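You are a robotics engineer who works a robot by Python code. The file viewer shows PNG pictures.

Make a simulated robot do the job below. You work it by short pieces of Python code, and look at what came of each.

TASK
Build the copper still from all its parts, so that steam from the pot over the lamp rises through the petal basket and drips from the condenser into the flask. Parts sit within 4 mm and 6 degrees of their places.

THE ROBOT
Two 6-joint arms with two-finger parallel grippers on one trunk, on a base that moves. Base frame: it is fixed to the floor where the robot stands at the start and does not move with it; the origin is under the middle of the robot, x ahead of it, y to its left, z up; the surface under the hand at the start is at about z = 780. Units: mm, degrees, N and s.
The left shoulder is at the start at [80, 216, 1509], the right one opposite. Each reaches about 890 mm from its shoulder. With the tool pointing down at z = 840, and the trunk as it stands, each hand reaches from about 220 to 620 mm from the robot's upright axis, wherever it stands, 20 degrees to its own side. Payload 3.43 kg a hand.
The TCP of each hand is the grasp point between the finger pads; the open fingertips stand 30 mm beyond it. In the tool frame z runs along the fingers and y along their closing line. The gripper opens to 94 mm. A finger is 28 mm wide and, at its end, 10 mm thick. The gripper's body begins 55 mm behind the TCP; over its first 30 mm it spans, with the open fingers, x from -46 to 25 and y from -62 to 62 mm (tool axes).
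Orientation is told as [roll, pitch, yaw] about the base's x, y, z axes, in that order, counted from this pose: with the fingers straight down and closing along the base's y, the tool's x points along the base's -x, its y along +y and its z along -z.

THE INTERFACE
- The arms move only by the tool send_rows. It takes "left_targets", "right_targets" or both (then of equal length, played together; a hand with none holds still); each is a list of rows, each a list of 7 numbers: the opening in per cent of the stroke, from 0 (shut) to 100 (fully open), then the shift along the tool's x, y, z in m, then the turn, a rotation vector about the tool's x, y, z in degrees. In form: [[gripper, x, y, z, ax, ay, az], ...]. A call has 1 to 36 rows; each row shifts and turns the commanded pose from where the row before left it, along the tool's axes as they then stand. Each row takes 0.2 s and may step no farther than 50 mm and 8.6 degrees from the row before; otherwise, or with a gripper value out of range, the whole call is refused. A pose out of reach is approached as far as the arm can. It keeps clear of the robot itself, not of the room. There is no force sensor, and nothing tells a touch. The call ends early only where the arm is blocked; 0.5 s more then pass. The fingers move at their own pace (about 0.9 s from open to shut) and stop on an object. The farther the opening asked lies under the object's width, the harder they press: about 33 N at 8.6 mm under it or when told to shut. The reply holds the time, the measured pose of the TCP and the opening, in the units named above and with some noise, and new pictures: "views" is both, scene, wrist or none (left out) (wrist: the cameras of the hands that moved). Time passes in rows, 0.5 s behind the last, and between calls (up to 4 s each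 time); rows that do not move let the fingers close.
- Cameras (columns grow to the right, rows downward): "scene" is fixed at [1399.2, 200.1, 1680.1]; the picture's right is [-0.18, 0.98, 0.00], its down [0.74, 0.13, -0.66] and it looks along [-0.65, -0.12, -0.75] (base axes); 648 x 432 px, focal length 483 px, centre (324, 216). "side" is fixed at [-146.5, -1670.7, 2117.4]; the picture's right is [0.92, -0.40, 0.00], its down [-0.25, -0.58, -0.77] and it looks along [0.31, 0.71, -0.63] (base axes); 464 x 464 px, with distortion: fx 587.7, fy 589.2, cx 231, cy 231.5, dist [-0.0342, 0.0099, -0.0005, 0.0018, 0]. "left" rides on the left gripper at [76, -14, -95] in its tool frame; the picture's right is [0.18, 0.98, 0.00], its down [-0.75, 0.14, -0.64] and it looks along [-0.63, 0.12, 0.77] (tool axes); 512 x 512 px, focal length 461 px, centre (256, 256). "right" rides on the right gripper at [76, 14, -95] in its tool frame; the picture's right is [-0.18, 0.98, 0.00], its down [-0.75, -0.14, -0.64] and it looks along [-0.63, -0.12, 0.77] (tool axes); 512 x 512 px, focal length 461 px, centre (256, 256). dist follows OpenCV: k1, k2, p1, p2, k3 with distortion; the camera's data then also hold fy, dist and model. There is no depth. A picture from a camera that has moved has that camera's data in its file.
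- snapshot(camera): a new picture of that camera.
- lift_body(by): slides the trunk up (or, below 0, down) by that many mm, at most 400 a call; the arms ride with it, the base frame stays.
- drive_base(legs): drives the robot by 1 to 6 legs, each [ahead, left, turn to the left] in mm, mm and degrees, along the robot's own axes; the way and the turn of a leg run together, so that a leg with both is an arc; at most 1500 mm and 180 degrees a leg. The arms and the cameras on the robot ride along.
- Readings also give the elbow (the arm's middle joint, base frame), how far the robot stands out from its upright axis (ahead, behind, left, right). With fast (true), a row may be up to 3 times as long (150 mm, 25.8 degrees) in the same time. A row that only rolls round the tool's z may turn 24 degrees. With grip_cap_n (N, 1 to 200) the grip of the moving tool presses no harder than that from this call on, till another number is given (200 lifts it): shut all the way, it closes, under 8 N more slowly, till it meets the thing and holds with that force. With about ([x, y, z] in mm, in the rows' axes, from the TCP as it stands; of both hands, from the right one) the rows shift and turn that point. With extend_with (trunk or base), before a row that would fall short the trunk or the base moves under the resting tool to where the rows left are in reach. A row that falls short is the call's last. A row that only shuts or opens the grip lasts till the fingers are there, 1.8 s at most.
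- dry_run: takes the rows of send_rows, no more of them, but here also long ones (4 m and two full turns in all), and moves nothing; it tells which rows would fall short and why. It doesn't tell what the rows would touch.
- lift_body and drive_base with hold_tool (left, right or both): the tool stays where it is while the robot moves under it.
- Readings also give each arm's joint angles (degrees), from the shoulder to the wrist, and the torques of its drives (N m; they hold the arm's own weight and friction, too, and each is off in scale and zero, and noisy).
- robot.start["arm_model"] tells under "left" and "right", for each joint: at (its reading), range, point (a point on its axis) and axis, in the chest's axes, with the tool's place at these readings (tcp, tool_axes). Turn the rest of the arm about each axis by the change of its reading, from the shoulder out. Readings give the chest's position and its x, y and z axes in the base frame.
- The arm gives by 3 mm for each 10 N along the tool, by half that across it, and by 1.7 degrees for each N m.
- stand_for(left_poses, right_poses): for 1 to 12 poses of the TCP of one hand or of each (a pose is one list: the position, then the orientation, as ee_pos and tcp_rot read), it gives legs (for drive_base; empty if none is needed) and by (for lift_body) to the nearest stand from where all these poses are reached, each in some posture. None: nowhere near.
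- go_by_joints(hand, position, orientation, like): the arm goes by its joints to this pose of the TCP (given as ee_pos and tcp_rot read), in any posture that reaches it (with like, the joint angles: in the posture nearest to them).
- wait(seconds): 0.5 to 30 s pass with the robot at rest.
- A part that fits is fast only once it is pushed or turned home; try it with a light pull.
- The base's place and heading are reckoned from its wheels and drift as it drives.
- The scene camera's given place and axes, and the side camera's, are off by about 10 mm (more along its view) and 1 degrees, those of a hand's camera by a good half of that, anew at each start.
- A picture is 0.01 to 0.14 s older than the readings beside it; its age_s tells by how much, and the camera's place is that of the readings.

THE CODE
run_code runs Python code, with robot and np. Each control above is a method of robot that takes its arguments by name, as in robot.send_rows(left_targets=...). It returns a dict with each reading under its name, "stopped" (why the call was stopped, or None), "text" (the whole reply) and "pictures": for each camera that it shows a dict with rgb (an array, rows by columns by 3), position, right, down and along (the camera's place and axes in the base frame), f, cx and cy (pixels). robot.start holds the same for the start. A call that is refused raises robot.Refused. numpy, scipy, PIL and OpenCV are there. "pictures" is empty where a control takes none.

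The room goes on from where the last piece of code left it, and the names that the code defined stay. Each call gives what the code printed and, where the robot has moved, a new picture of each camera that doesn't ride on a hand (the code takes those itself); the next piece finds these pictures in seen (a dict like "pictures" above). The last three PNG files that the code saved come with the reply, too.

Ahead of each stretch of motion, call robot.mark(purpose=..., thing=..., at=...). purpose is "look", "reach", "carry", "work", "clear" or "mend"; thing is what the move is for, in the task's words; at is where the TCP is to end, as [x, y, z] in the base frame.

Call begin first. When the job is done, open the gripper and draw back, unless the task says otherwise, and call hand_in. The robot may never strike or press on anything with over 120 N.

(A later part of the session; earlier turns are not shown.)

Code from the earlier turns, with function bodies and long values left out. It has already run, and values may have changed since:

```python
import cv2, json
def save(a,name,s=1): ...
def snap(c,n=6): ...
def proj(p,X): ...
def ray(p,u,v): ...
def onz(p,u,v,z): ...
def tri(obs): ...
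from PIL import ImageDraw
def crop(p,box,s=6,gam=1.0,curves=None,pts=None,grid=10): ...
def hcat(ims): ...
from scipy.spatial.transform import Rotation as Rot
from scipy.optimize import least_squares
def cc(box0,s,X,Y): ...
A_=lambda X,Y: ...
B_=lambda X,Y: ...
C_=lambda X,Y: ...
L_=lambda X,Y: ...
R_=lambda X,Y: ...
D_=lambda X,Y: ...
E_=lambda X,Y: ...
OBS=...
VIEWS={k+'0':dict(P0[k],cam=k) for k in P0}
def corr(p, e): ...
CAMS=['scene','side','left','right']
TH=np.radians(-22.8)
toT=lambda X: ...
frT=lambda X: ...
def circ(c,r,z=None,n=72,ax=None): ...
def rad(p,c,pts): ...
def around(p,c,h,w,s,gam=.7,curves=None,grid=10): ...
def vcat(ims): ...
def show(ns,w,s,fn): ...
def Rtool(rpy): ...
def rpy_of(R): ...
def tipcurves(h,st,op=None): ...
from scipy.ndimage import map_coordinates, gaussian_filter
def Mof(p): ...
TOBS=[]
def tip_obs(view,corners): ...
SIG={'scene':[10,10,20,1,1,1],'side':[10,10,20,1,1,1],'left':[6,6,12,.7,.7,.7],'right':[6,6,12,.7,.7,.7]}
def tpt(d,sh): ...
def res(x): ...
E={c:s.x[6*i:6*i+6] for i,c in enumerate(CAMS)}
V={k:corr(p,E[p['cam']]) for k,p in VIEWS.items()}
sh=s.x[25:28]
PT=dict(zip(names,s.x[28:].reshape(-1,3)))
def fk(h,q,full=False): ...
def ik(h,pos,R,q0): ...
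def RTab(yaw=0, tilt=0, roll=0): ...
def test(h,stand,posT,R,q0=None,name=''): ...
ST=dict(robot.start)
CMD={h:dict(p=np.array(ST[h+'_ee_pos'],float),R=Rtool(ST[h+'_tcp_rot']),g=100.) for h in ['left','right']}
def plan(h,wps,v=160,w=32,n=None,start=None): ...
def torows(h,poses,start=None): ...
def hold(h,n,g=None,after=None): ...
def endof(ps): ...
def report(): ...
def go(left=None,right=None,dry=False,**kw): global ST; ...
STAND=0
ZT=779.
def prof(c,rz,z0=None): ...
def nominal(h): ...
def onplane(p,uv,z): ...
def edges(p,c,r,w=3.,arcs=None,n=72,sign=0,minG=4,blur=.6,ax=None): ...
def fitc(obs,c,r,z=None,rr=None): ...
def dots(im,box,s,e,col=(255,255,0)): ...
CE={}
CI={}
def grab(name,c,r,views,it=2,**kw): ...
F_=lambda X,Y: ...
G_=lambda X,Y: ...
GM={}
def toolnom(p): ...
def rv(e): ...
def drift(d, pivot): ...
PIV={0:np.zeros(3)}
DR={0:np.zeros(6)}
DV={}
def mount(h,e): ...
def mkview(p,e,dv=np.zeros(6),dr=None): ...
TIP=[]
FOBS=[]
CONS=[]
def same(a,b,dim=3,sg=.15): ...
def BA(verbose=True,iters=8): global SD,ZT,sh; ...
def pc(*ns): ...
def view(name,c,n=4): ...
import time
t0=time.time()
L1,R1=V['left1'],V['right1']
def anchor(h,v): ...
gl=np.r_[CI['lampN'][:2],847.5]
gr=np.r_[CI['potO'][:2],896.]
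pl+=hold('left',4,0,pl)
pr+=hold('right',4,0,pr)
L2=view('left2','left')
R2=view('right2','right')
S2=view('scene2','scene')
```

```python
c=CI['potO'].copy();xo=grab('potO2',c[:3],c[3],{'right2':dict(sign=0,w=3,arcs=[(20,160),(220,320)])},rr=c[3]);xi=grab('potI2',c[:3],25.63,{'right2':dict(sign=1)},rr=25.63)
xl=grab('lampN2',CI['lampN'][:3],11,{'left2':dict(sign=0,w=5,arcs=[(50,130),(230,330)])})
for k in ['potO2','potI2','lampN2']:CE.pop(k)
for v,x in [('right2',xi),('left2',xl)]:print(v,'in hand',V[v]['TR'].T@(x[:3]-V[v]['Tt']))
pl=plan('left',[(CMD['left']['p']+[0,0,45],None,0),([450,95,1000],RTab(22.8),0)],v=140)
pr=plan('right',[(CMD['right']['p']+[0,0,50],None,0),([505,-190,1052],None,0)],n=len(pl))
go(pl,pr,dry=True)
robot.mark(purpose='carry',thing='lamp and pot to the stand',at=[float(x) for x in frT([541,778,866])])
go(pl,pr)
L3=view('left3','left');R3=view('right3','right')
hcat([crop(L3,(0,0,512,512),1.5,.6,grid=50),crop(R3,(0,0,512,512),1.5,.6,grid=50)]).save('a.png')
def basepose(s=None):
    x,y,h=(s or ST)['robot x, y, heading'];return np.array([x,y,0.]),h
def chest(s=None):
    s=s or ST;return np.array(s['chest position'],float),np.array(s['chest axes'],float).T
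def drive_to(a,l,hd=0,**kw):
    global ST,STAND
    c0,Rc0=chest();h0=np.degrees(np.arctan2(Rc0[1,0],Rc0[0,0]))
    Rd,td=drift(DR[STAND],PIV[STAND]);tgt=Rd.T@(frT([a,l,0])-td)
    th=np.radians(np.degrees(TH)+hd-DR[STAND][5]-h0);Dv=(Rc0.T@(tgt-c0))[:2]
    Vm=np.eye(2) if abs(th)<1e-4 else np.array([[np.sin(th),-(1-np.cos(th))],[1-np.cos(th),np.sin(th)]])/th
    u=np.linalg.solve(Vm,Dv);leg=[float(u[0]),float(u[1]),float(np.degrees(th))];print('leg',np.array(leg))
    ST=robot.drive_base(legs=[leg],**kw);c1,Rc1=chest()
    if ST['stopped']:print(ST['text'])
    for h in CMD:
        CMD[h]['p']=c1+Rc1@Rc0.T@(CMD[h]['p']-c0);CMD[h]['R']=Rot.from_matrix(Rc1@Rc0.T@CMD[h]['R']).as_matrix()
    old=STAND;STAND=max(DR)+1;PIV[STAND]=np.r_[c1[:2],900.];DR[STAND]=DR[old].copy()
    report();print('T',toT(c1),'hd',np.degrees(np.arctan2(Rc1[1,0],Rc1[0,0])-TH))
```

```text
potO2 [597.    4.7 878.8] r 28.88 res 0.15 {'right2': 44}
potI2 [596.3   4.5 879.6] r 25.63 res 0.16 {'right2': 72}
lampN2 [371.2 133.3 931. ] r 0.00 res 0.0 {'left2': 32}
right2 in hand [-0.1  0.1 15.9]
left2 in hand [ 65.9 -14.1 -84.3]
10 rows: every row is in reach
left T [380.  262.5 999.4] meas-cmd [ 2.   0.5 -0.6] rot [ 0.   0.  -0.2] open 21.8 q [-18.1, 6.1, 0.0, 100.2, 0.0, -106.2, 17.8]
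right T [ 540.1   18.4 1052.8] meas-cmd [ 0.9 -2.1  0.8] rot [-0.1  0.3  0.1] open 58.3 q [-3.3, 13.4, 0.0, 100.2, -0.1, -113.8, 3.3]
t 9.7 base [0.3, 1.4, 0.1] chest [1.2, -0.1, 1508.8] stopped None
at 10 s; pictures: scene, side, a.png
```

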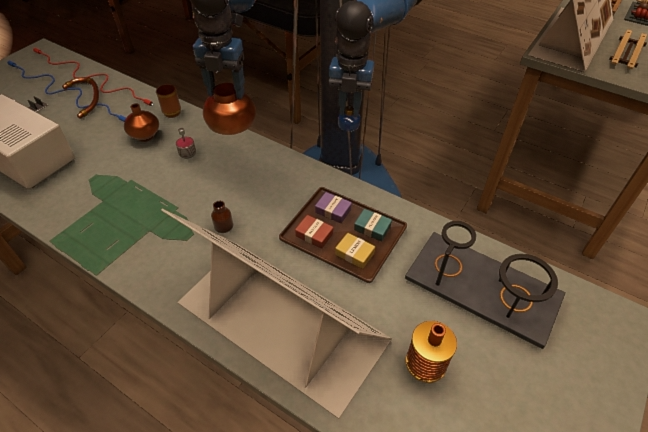

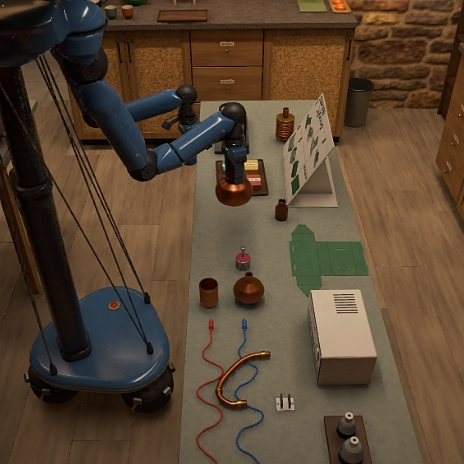

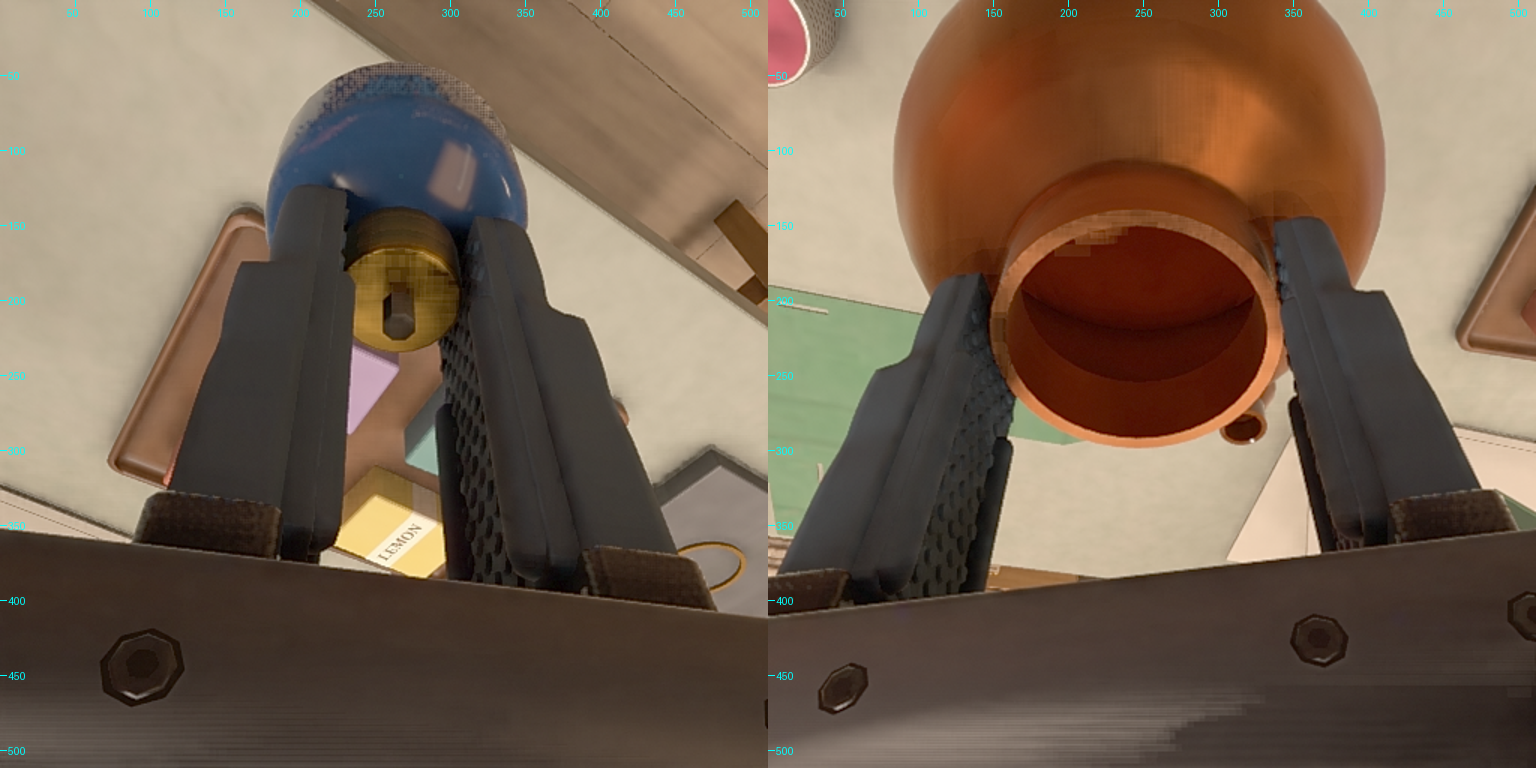

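```python
S3=view('scene3','scene')
drive_to(40,640)
L4=view('left4','left');R4=view('right4','right');S4=view('scene4','scene');D4=view('side4','side')
def standcurves():
    b=CI['rBO'][:3] if 'rBO' in CI else PT['ringB'];s_=CI['rSO'][:3] if 'rSO' in CI else PT['ringS'];zm=PT['mF'][2]
    return [circ(b,55.5),circ(b,44.5),circ(b,34,zm),circ(b,30,zm),circ(s_,35),circ(s_,26),circ(s_,30,zm),circ(s_,26,zm),np.array([PT[k] for k in ['pl1','pl2','pl3','pl4','pl1']])]
crop(L4,(0,0,512,420),3.2,.6,curves=standcurves(),grid=20).save('a.png')
crop(R4,(0,0,512,420),3.2,.6,curves=standcurves(),grid=20).save('b.png')
crop(S4,(330,90,600,360),5.5,.6,grid=20).save('c.png')
```

```text
leg [166.9 623.1 -22.8]
left T [493.4 724.  998.6] meas-cmd [ 0.8  0.5 -1.5] rot [ 0.  -0.  -0.3] open 21.8 q [-18.1, 6.1, 0.0, 100.1, 0.0, -106.2, 17.8]
right T [ 541.7  436.3 1052.7] meas-cmd [-0.8 -1.3  0.1] rot [-0.2  0.4 -0.1] open 58.3 q [-3.3, 13.4, 0.0, 100.2, -0.1, -113.8, 3.3]
t 13.1 base [283.1, 570.8, -23.9] chest [286.1, 571.3, 1509.2] stopped None
T [  42.4  637.5 1509.2] hd -1.047881278965173
at 13 s; pictures: scene, side, a.png, b.png, c.png
```

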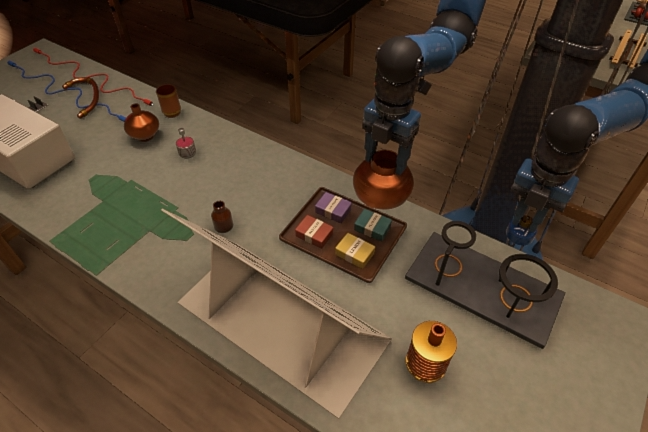

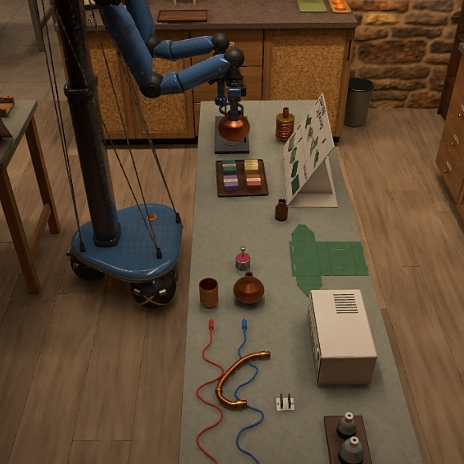

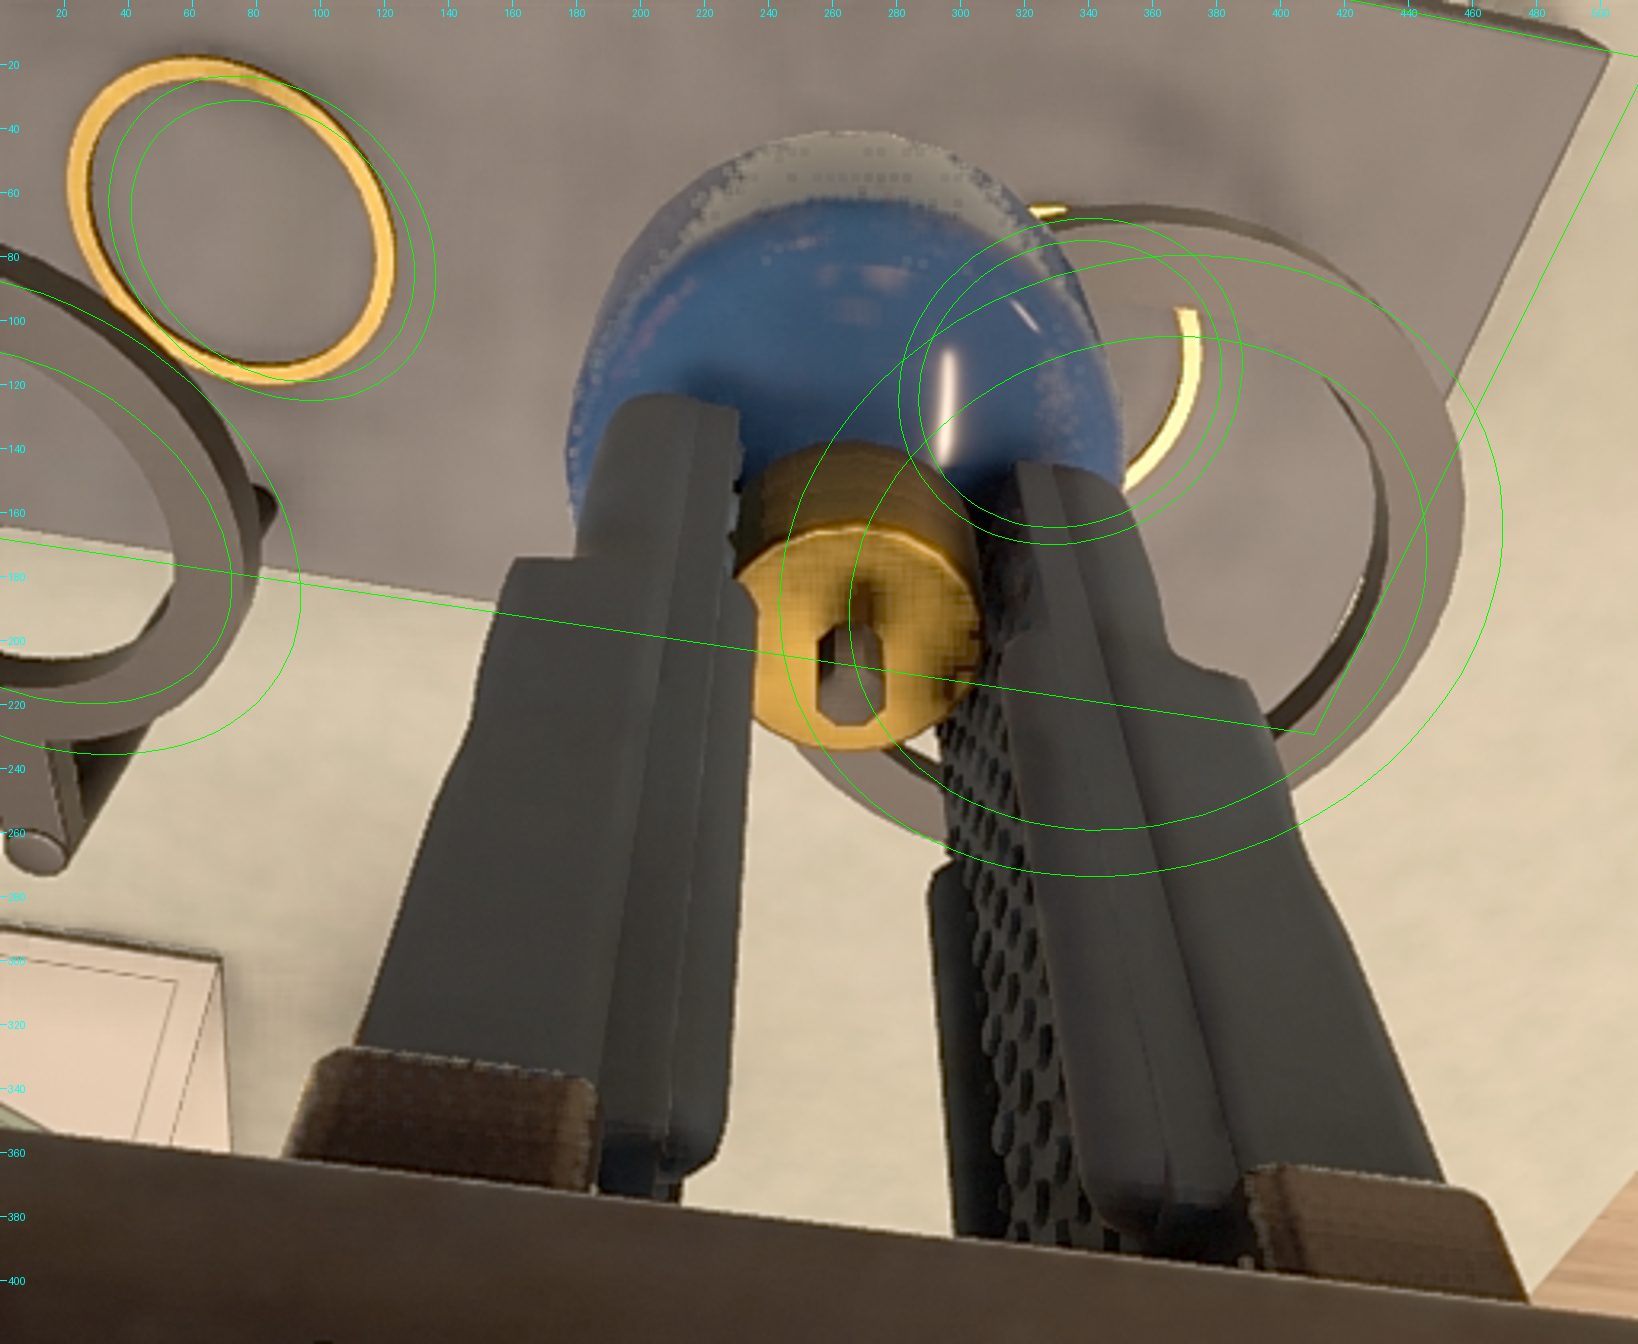

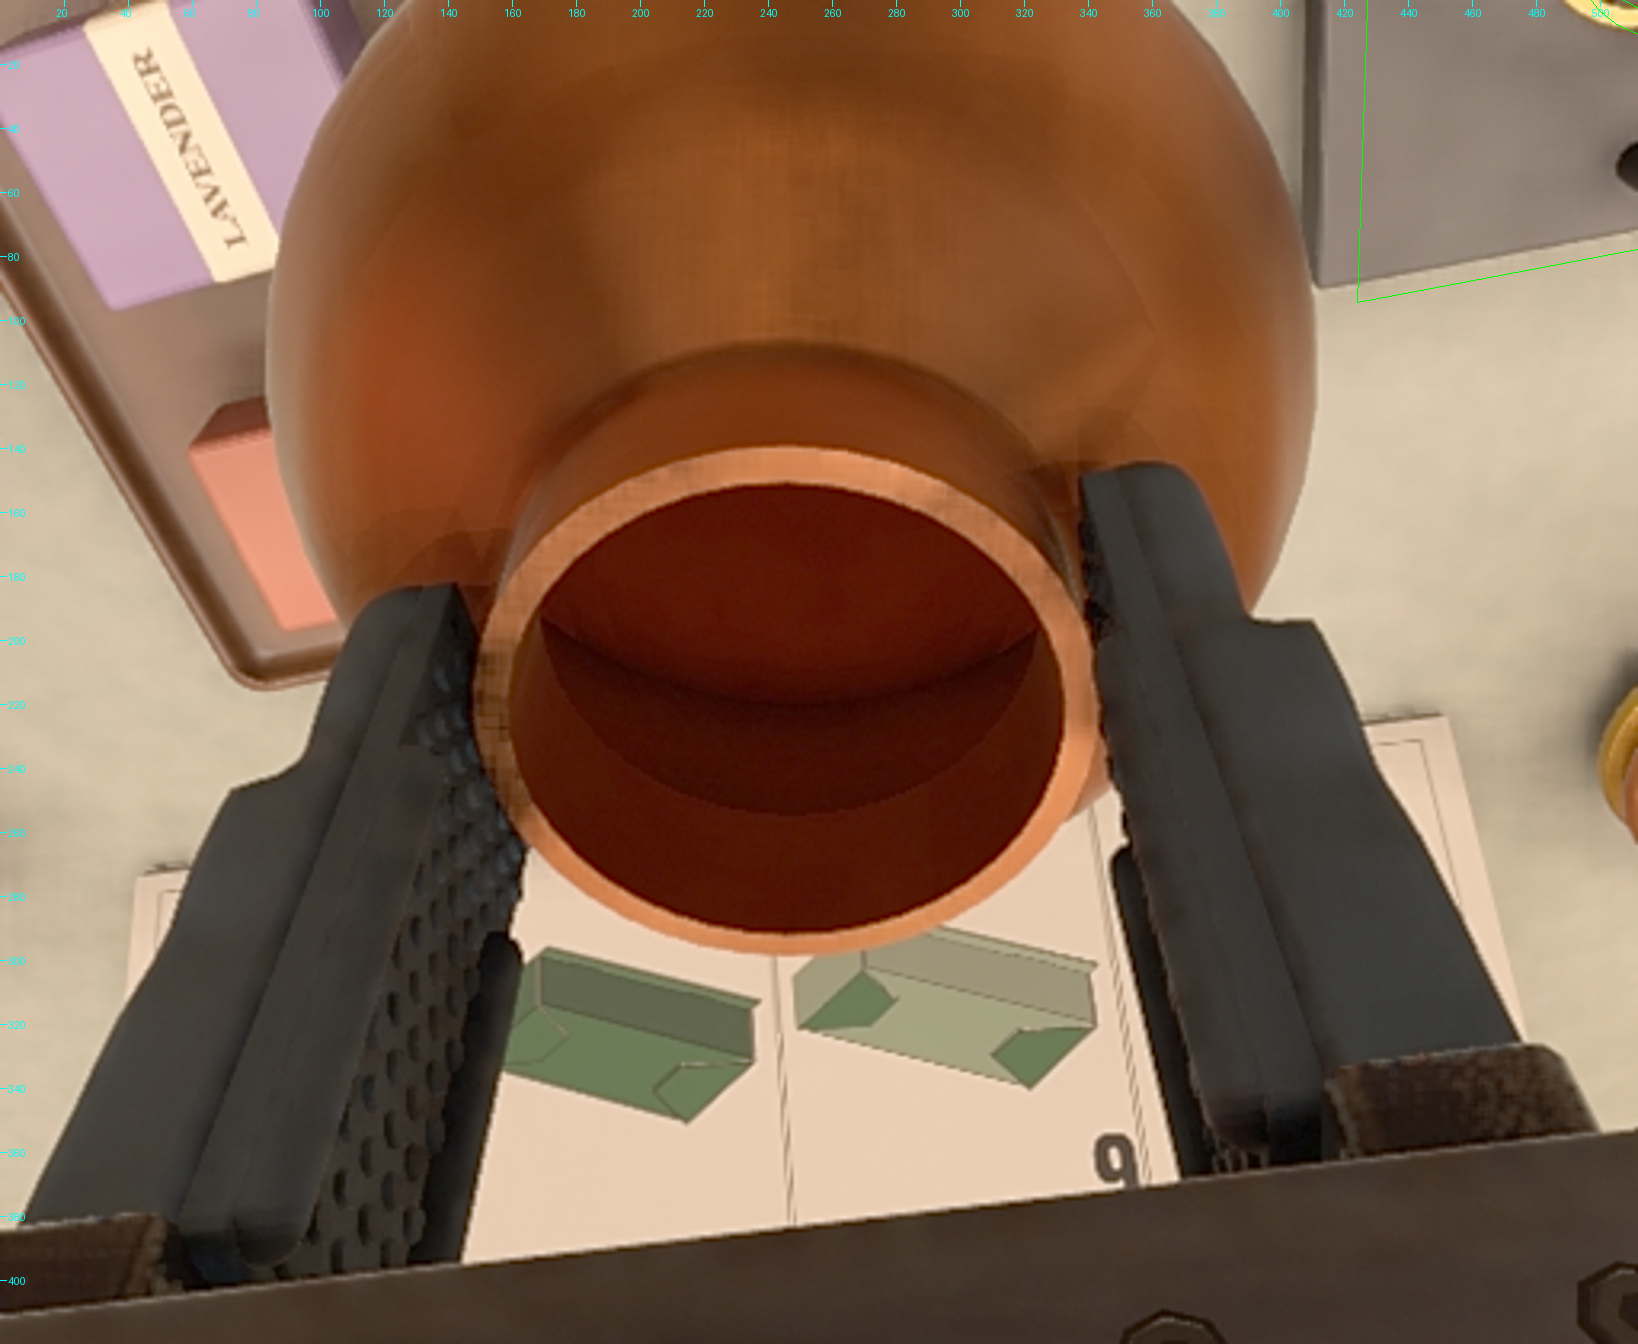

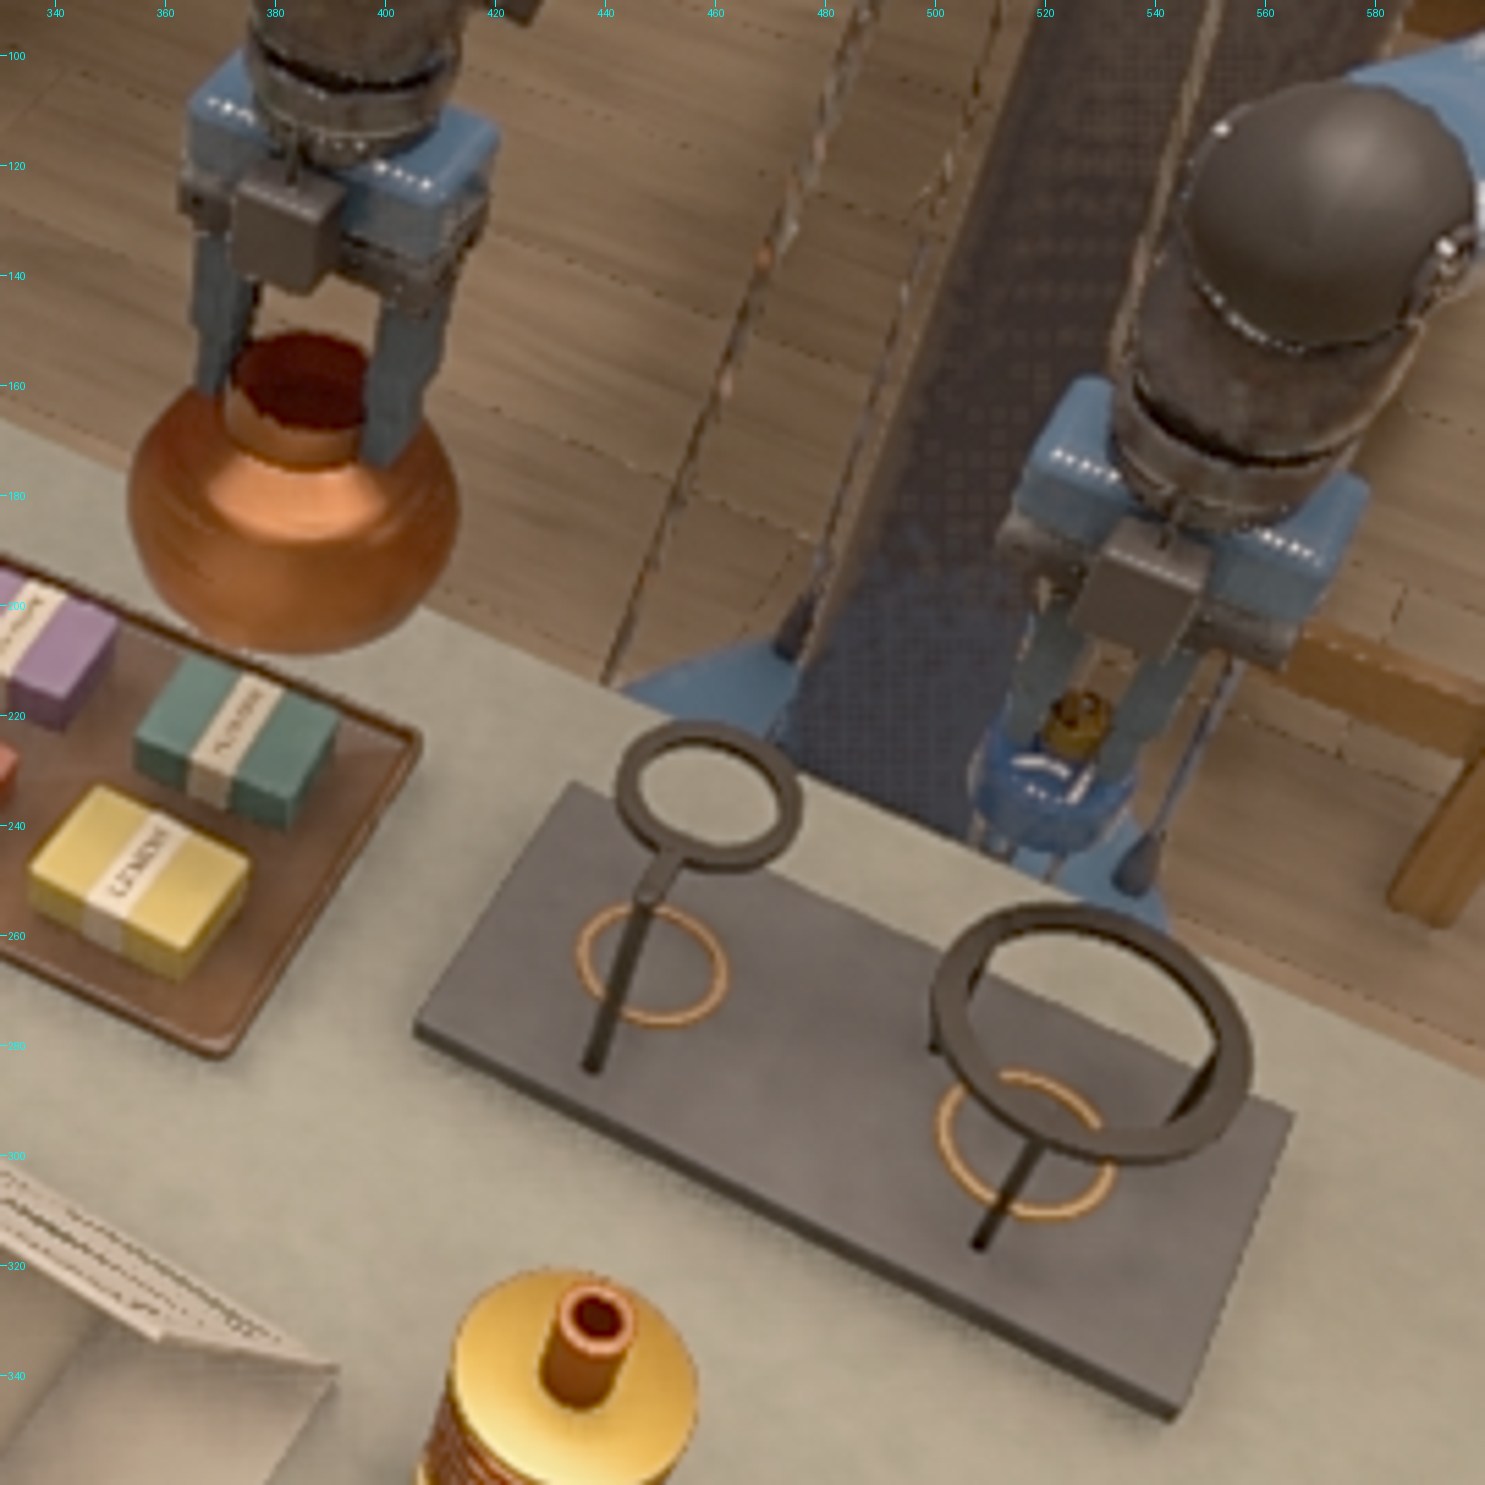

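```python
H_=lambda v,X,Y,s=3.2,o=(0,0):(v,o[0]+X/s,o[1]+Y/s)
OBS['pl4'].append(H_('left4',1611,52));OBS['post'].append(H_('left4',35,855));OBS['pl2'].append(H_('right4',1320,290));OBS['pur1'].append(H_('right4',113,311))
OBS['cardF']=[H_('left4',222,963),H_('right4',1448,718),L_(446,1154)]
OBS['cardN']=[H_('right4',137,878),R_(1213,1139)]
BA()
for k in ['mF','ringS','ringB']:pc(k)
def grab(name,c,r,views,it=2,fit=True,**kw):
    x=np.r_[c,r];z=kw.pop('z',None);rr=kw.pop('rr',None)
    for i in range(it):
        es={v:edges(V[v],x[:3],x[3],**{**kw,**o}) for v,o in views.items()}
        if not fit:m=None;break
        x,m=fitc([(V[v],e) for v,e in es.items() if len(e)],x[:3],x[3],z,rr)
    if name:CE.setdefault(name,{}).update(es);CI[name]=x
    print(name,toT(x[:3]),'r %.2f'%x[3],'res',m,{v:len(e) for v,e in es.items()});return x
b=PT['ringB'].copy();s_=PT['ringS'].copy();m=PT['mF'].copy()
grab('mFO',m,29.8,{'left0':dict(sign=-1),'left4':dict(sign=-1,w=3.5),'scene0':dict(sign=-1,w=1.5,arcs=[(290,470)])})
grab('mFI',m,26.3,{'left0':dict(sign=1),'left4':dict(sign=1,w=3.5),'scene0':dict(sign=1,w=1.5,arcs=[(290,470)])})
grab('rSO',s_,35,{'left0':dict(arcs=[(0,115)]),'left4':dict(arcs=[(15,55)],w=5),'scene0':dict(w=1.5,arcs=[(200,350)])})
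grab('rSI',s_,26,{'left0':dict(arcs=[(200,340)]),'left4':dict(arcs=[(260,360)],w=5),'scene0':dict(w=1.5,arcs=[(30,160)])})
grab('rBO',b,55.5,{'left4':dict(arcs=[(345,410),(115,140)],w=6),'scene0':dict(w=2,arcs=[(230,370)])})
grab('rBI',b,44.5,{'left4':dict(arcs=[(340,410)],sign=1,w=6),'scene0':dict(w=2,sign=1,arcs=[(220,350)])})
def showE(v,box,s,gam=.6):
    im=crop(V[v],box,s,gam,curves=[circ(CI[n][:3],CI[n][3]) for n in CE if v in CE[n]],grid=20)
    for n in CE:
        if v in CE[n]:dots(im,box,s,CE[n][v],(255,0,255))
    return im
showE('left4',(0,0,512,300),3.2).save('a.png');hcat([showE('left0',(270,210,400,390),5),showE('scene0',(425,210,570,320),7)]).save('b.png')
```

```text
scene [0.81, 1.74, -10.09, -0.2, 0.14, -0.06] [4.04, 5.13, 3.13, 0.26, 0.19, 0.12]
side [4.69, 0.76, 7.25, 0.11, -0.07, 0.36] [6.94, 5.92, 8.66, 0.16, 0.19, 0.22]
left [-2.25, 0.82, 14.6, 0.15, -0.06, -0.43] [0.51, 0.64, 0.97, 0.19, 0.19, 0.14]
right [2.97, -3.68, -1.78, 0.06, 0.12, 0.04] [0.5, 0.66, 1.04, 0.18, 0.17, 0.13]
zt 781.3 tip [13.5  0.6 30.1] drift {1: [3.87, 3.26, -0.04, 0.0, -0.01, 0.4]} it 5
large []
mF [539.1 623.1 801.9] sd [1.4 1.4 1.6]
ringS [539.1 623.3 912.9] sd [1.4 1.2 1.3]
ringB [541.  778.5 884.3] sd [2.2 2.1 2.6]
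mFO [539.3 623.7 802.8] r 29.56 res 0.26 {'left0': 72, 'left4': 72, 'scene0': 36}
mFI [539.2 623.6 802.8] r 26.30 res 0.32 {'left0': 72, 'left4': 72, 'scene0': 36}
rSO [539.5 623.6 914.2] r 34.99 res 0.15 {'left0': 20, 'left4': 11, 'scene0': 28}
rSI [538.9 624.3 914.3] r 25.73 res 0.33 {'left0': 24, 'left4': 12, 'scene0': 23}
rBO [539.5 778.5 884.3] r 55.89 res 0.11 {'left4': 20, 'scene0': 25}
rBI [539.5 777.6 884.5] r 45.71 res 0.07 {'left4': 13, 'scene0': 22}
at 13 s; pictures: a.png, b.png
```

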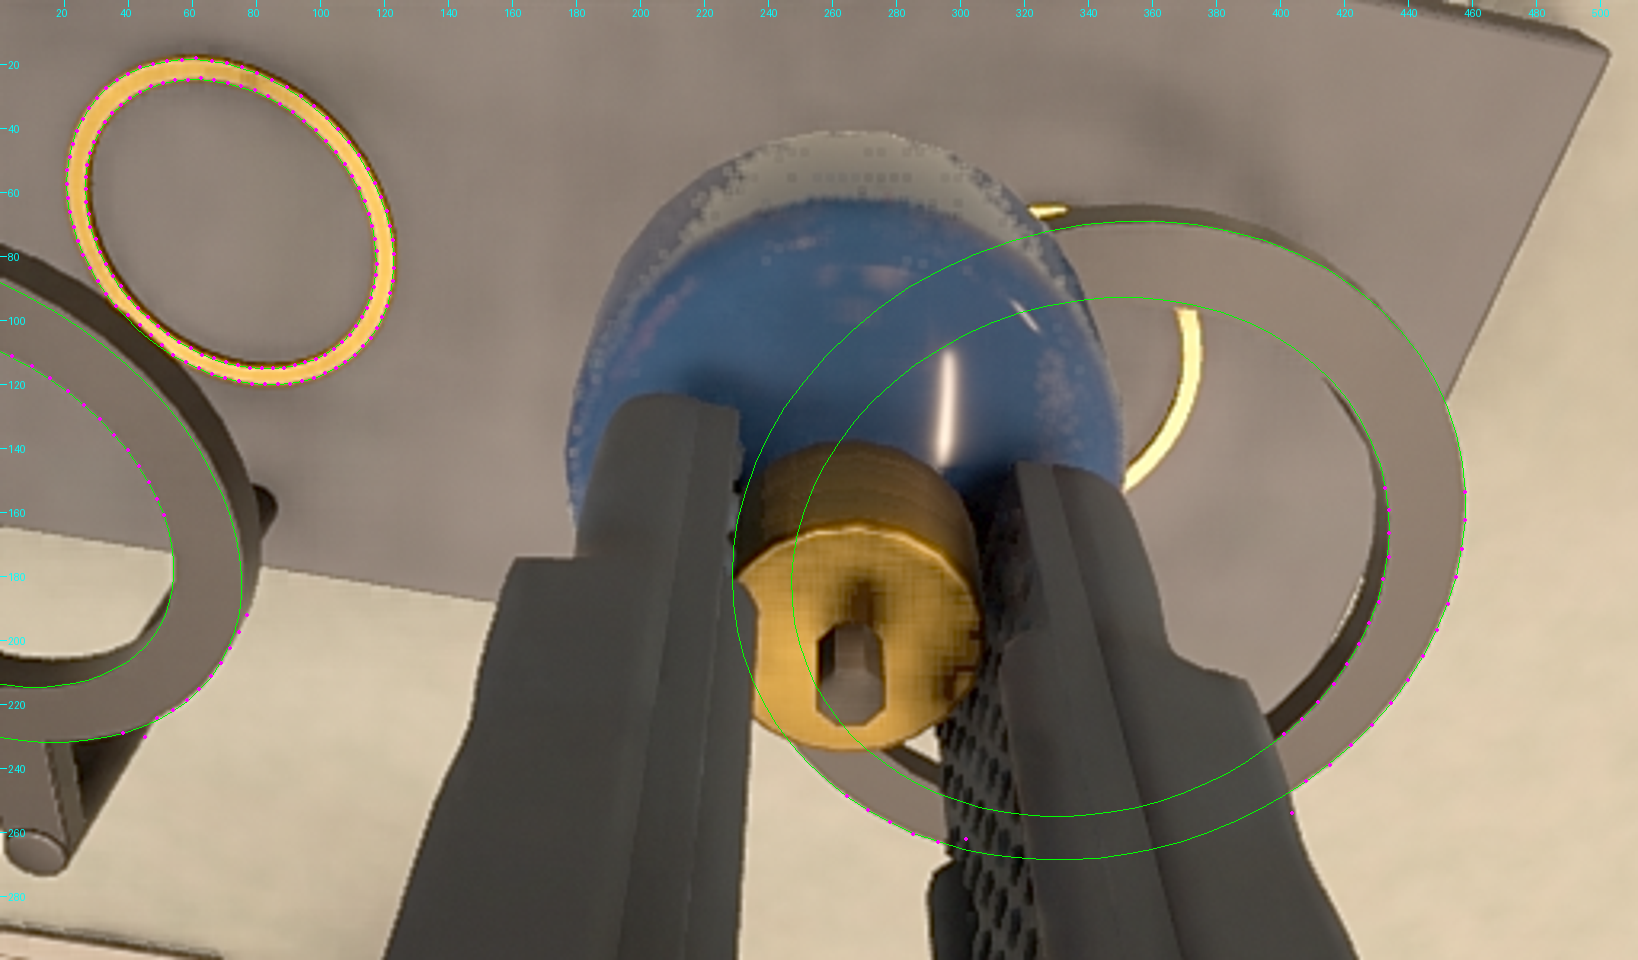

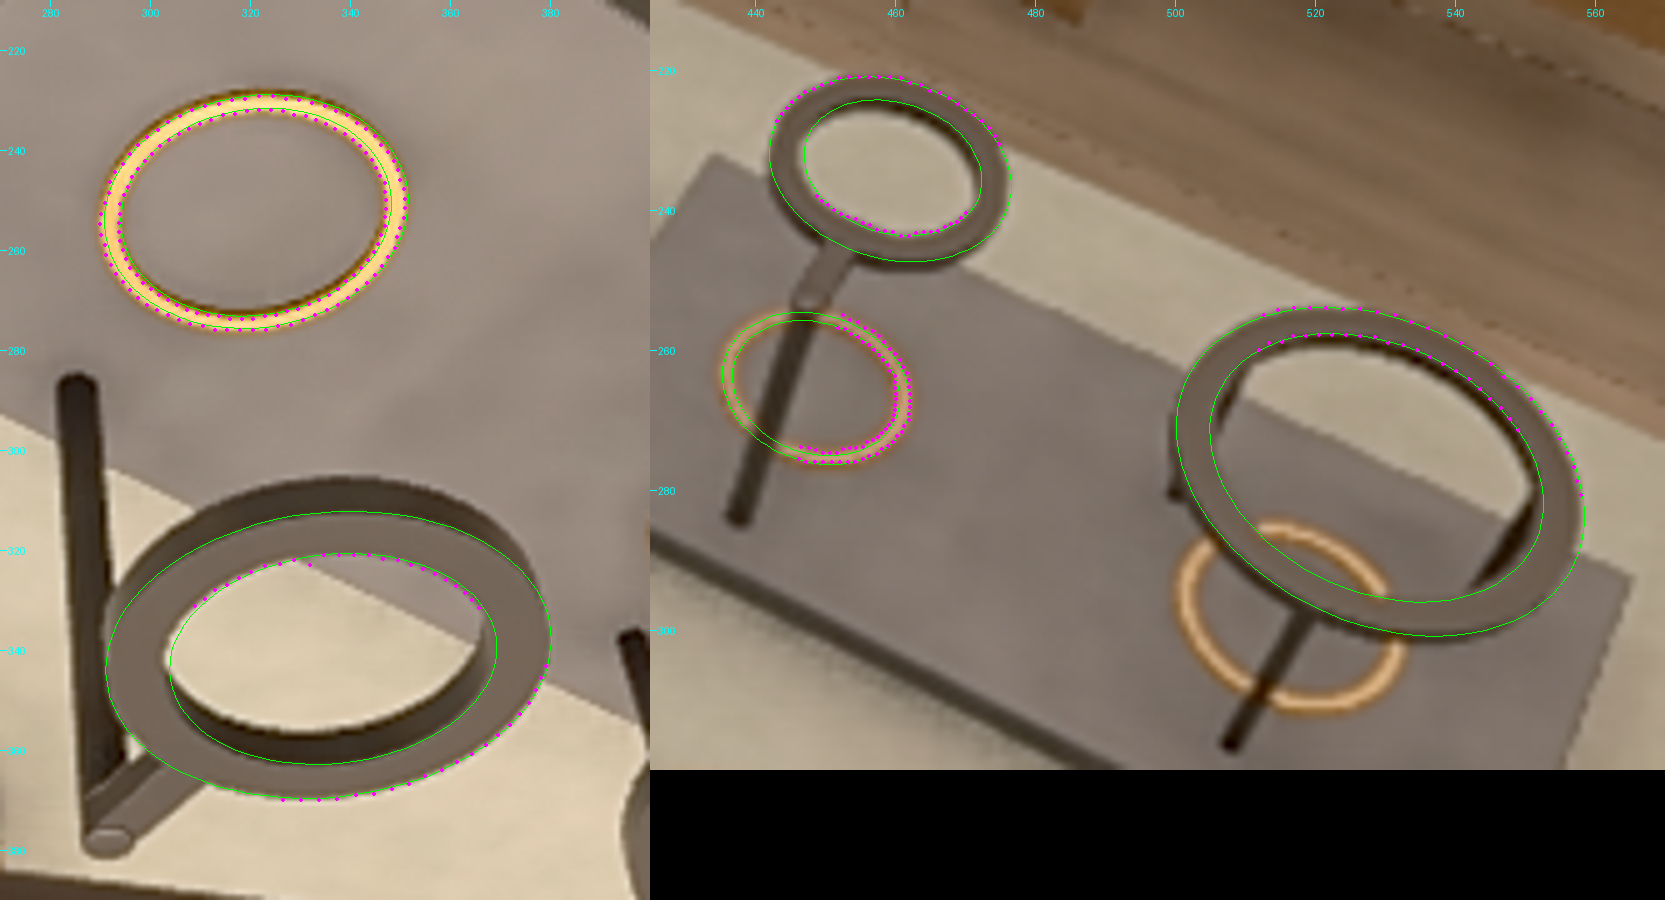

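```python
grab('mLO',np.r_[CI['rBO'][:2],802.8],33.7,{'left4':dict(sign=-1,arcs=[(345,410)],w=4),'scene0':dict(sign=-1,w=1.5,arcs=[(20,85),(130,200),(255,330)]),'left0':dict(sign=-1,arcs=[(100,230)])},z=802.8)
grab('mLI',np.r_[CI['rBO'][:2],802.8],30.4,{'left4':dict(sign=1,arcs=[(345,410)],w=4),'scene0':dict(sign=1,w=1.5,arcs=[(20,85),(130,200),(255,330)]),'left0':dict(sign=1,arcs=[(100,230)])},z=802.8)
for a,b in [('mFO','mFI'),('rSO','rSI'),('rBO','rBI'),('mLO','mLI')]:same(('C',a),('C',b))
same(('C','mFO'),('C','rSO'),2);same(('C','mLO'),('C','rBO'),2)
CONS.append(([('C','mFO'),('C','mLO')],lambda A,B:[(A[2]-B[2])/.15]))
for k in ['mF','ringS','ringB']:OBS.pop(k)
BA();pc('mFO','mFI','mLO','mLI','rSO','rSI','rBO','rBI','pl1','pl2','pl3','pl4','cond','flaskI','potO','lampN')
def W2C(X):
    Rd,td=drift(DR[STAND],PIV[STAND]);return Rd.T@(np.asarray(X,float)-td)
def C2W(X):
    Rd,td=drift(DR[STAND],PIV[STAND]);return Rd@np.asarray(X,float)+td
def RW(R): return rv(DR[STAND][3:]).T@R
def offs(v):
    p=V[v];Rd,td=drift(DR[p['stand']],PIV[p['stand']]);return toT(Rd.T@(p['Tt']-td)-p['cmd']['p']),toT(np.degrees(Rot.from_matrix(Rd.T@p['TR']@p['cmd']['R'].T).as_rotvec()))
for v in ['left2','left3','left4','right2','right3','right4']:print(v,offs(v))
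def inhand(v,ct,r,**kw):
    p=V[v];x=grab(None,p['TR']@np.array(ct,float)+p['Tt'],r,{v:kw},rr=r);t=p['TR'].T@(x[:3]-p['Tt']);print(v,'in hand',t);return t
inhand('left4',[0,0,19],11,w=5,arcs=[(50,130),(230,330)]);inhand('left2',[0,0,19],11,w=5,arcs=[(50,130),(230,330)])
inhand('right4',[0,0,16],CI['potI'][3],sign=1);inhand('right2',[0,0,16],CI['potI'][3],sign=1)
```

```text
mLO [539.5 778.1 802.8] r 32.79 res 0.21 {'left4': 13, 'scene0': 42, 'left0': 29}
mLI [539.8 778.  802.8] r 29.47 res 0.28 {'left4': 13, 'scene0': 42, 'left0': 28}
scene [1.29, 1.02, -10.67, -0.24, 0.13, -0.07] [3.29, 3.05, 2.7, 0.15, 0.15, 0.1]
side [6.9, 0.61, 6.22, 0.1, -0.13, 0.36] [6.63, 5.86, 8.58, 0.16, 0.18, 0.21]
left [-2.79, 1.17, 14.29, 0.27, 0.15, -0.41] [0.3, 0.49, 0.85, 0.1, 0.11, 0.1]
right [2.87, -3.34, -2.22, 0.16, 0.16, 0.07] [0.48, 0.62, 0.94, 0.16, 0.16, 0.11]
zt 780.9 tip [13.6  0.7 30.1] drift {1: [2.89, 1.24, -0.1, 0.02, 0.0, 0.61]} it 4
large [('tip:right1', 1.6)]
mFO [538.7 623.8 803.3] r 29.48 sd [1.1 1.  1.1 0.1]
mFI [538.7 623.8 803.3] r 26.20 sd [1.1 1.  1.1 0.1]
mLO [538.7 778.3 803.3] r 32.36 sd [1.4 1.3 1.1 0.1]
mLI [538.8 778.2 803.3] r 29.11 sd [1.4 1.3 1.1 0.1]
rSO [538.8 623.9 914.7] r 34.77 sd [1.1 1.  0.9 0.2]
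rSI [538.7 623.9 914.7] r 25.82 sd [1.1 0.9 0.9 0.2]
rBO [538.7 778.2 884.6] r 55.76 sd [1.4 1.3 1.1 0.3]
rBI [538.7 778.1 884.7] r 44.92 sd [1.4 1.3 1.  0.3]
pl1 [464.8 556.  798.6] sd [1.  0.9 1.3]
pl2 [613.  555.  798.4] sd [1.3 1.  1.3]
pl3 [613.4 861.7 798.6] sd [1.8 1.7 1.3]
pl4 [464.8 862.4 798.6] sd [1.6 1.7 1.4]
cond [772.2 679.6 929.7] sd [2.  1.5 2.6]
flaskI [715.2 114.  858.7] r 11.93 sd [1.1 0.7 1.1 0.1]
potO [596.4   4.7 880.1] r 28.92 sd [0.8 0.6 1.1 0.2]
lampN [433.6 159.8 828.4] r 10.74 sd [0.9 0.7 1.6 0.1]
left2 (array([ 0. , -0.7, -0.6]), array([ 0. , -0.2,  0.2]))
left3 (array([ 1.3,  0.3, -0.9]), array([ 0.1,  0. , -0.2]))
left4 (array([ 1.1, -0.8, -0.8]), array([ 0.1,  0. , -0.3]))
right2 (array([-0.1, -0.2, -0.4]), array([-0.2,  0.2, -0.1]))
right3 (array([ 1. , -1.8,  1.2]), array([-0.1,  0.2,  0.1]))
right4 (array([-0.2, -0.8,  0.7]), array([-0.1,  0.2, -0.1]))
None [495.  729.9 980.2] r 11.00 res 0.34 {'left4': 32}
left4 in hand [-0.   0.3 18.9]
None [433.5 159.  829. ] r 11.00 res 0.1 {'left2': 32}
left2 in hand [ 0.4  0.1 17.9]
None [ 546.5  444.3 1037.3] r 25.67 res 0.13 {'right4': 72}
right4 in hand [-0.1  0.1 15.8]
None [596.3   4.5 879.8] r 25.67 res 0.1 {'right2': 72}
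right2 in hand [-0.   0.1 15.8]
at 13 s; pictures: none, as the robot has not moved
```

```python
CMD['left']['p']=CMD['left']['p']+frT([0.6,-0.4,-0.7])
B=CI['rBO'][:3].copy()
def at(c,z):return W2C([c[0],c[1],z])
pl=plan('left',[(at(B,968),None,0),(at(B,930),None,0),(at(B,875),None,0)],v=90)
robot.mark(purpose='carry',thing='lamp to its mark under the big ring',at=[float(x) for x in at(B,865)])
go(left=pl)
L5=view('left5','left');S5=view('scene5','scene')
crop(L5,(0,0,512,420),2.6,.6,curves=standcurves(),grid=20).save('a.png')
crop(S5,(470,200,600,340),8,.6,curves=[circ(B,26.3,z) for z in (809,829)]).save('b.png')
```

```text
left T [539.7 769.4 875. ] meas-cmd [ 1.7 -1.3 -0.1] rot [ 0.1 -0.  -0.3] open 21.8 q [-9.9, 12.1, 0.0, 69.9, 0.0, -81.9, 9.6]
right T [ 542.6  434.6 1053.7] meas-cmd [ 0.1 -3.   1.1] rot [-0.1  0.3 -0.1] open 58.3 q [-3.3, 13.4, 0.0, 100.2, -0.1, -113.8, 3.3]
t 16.0 base [282.7, 570.4, -23.8] chest [284.7, 568.3, 1508.6] stopped None
at 16 s; pictures: scene, side, a.png, b.png
```

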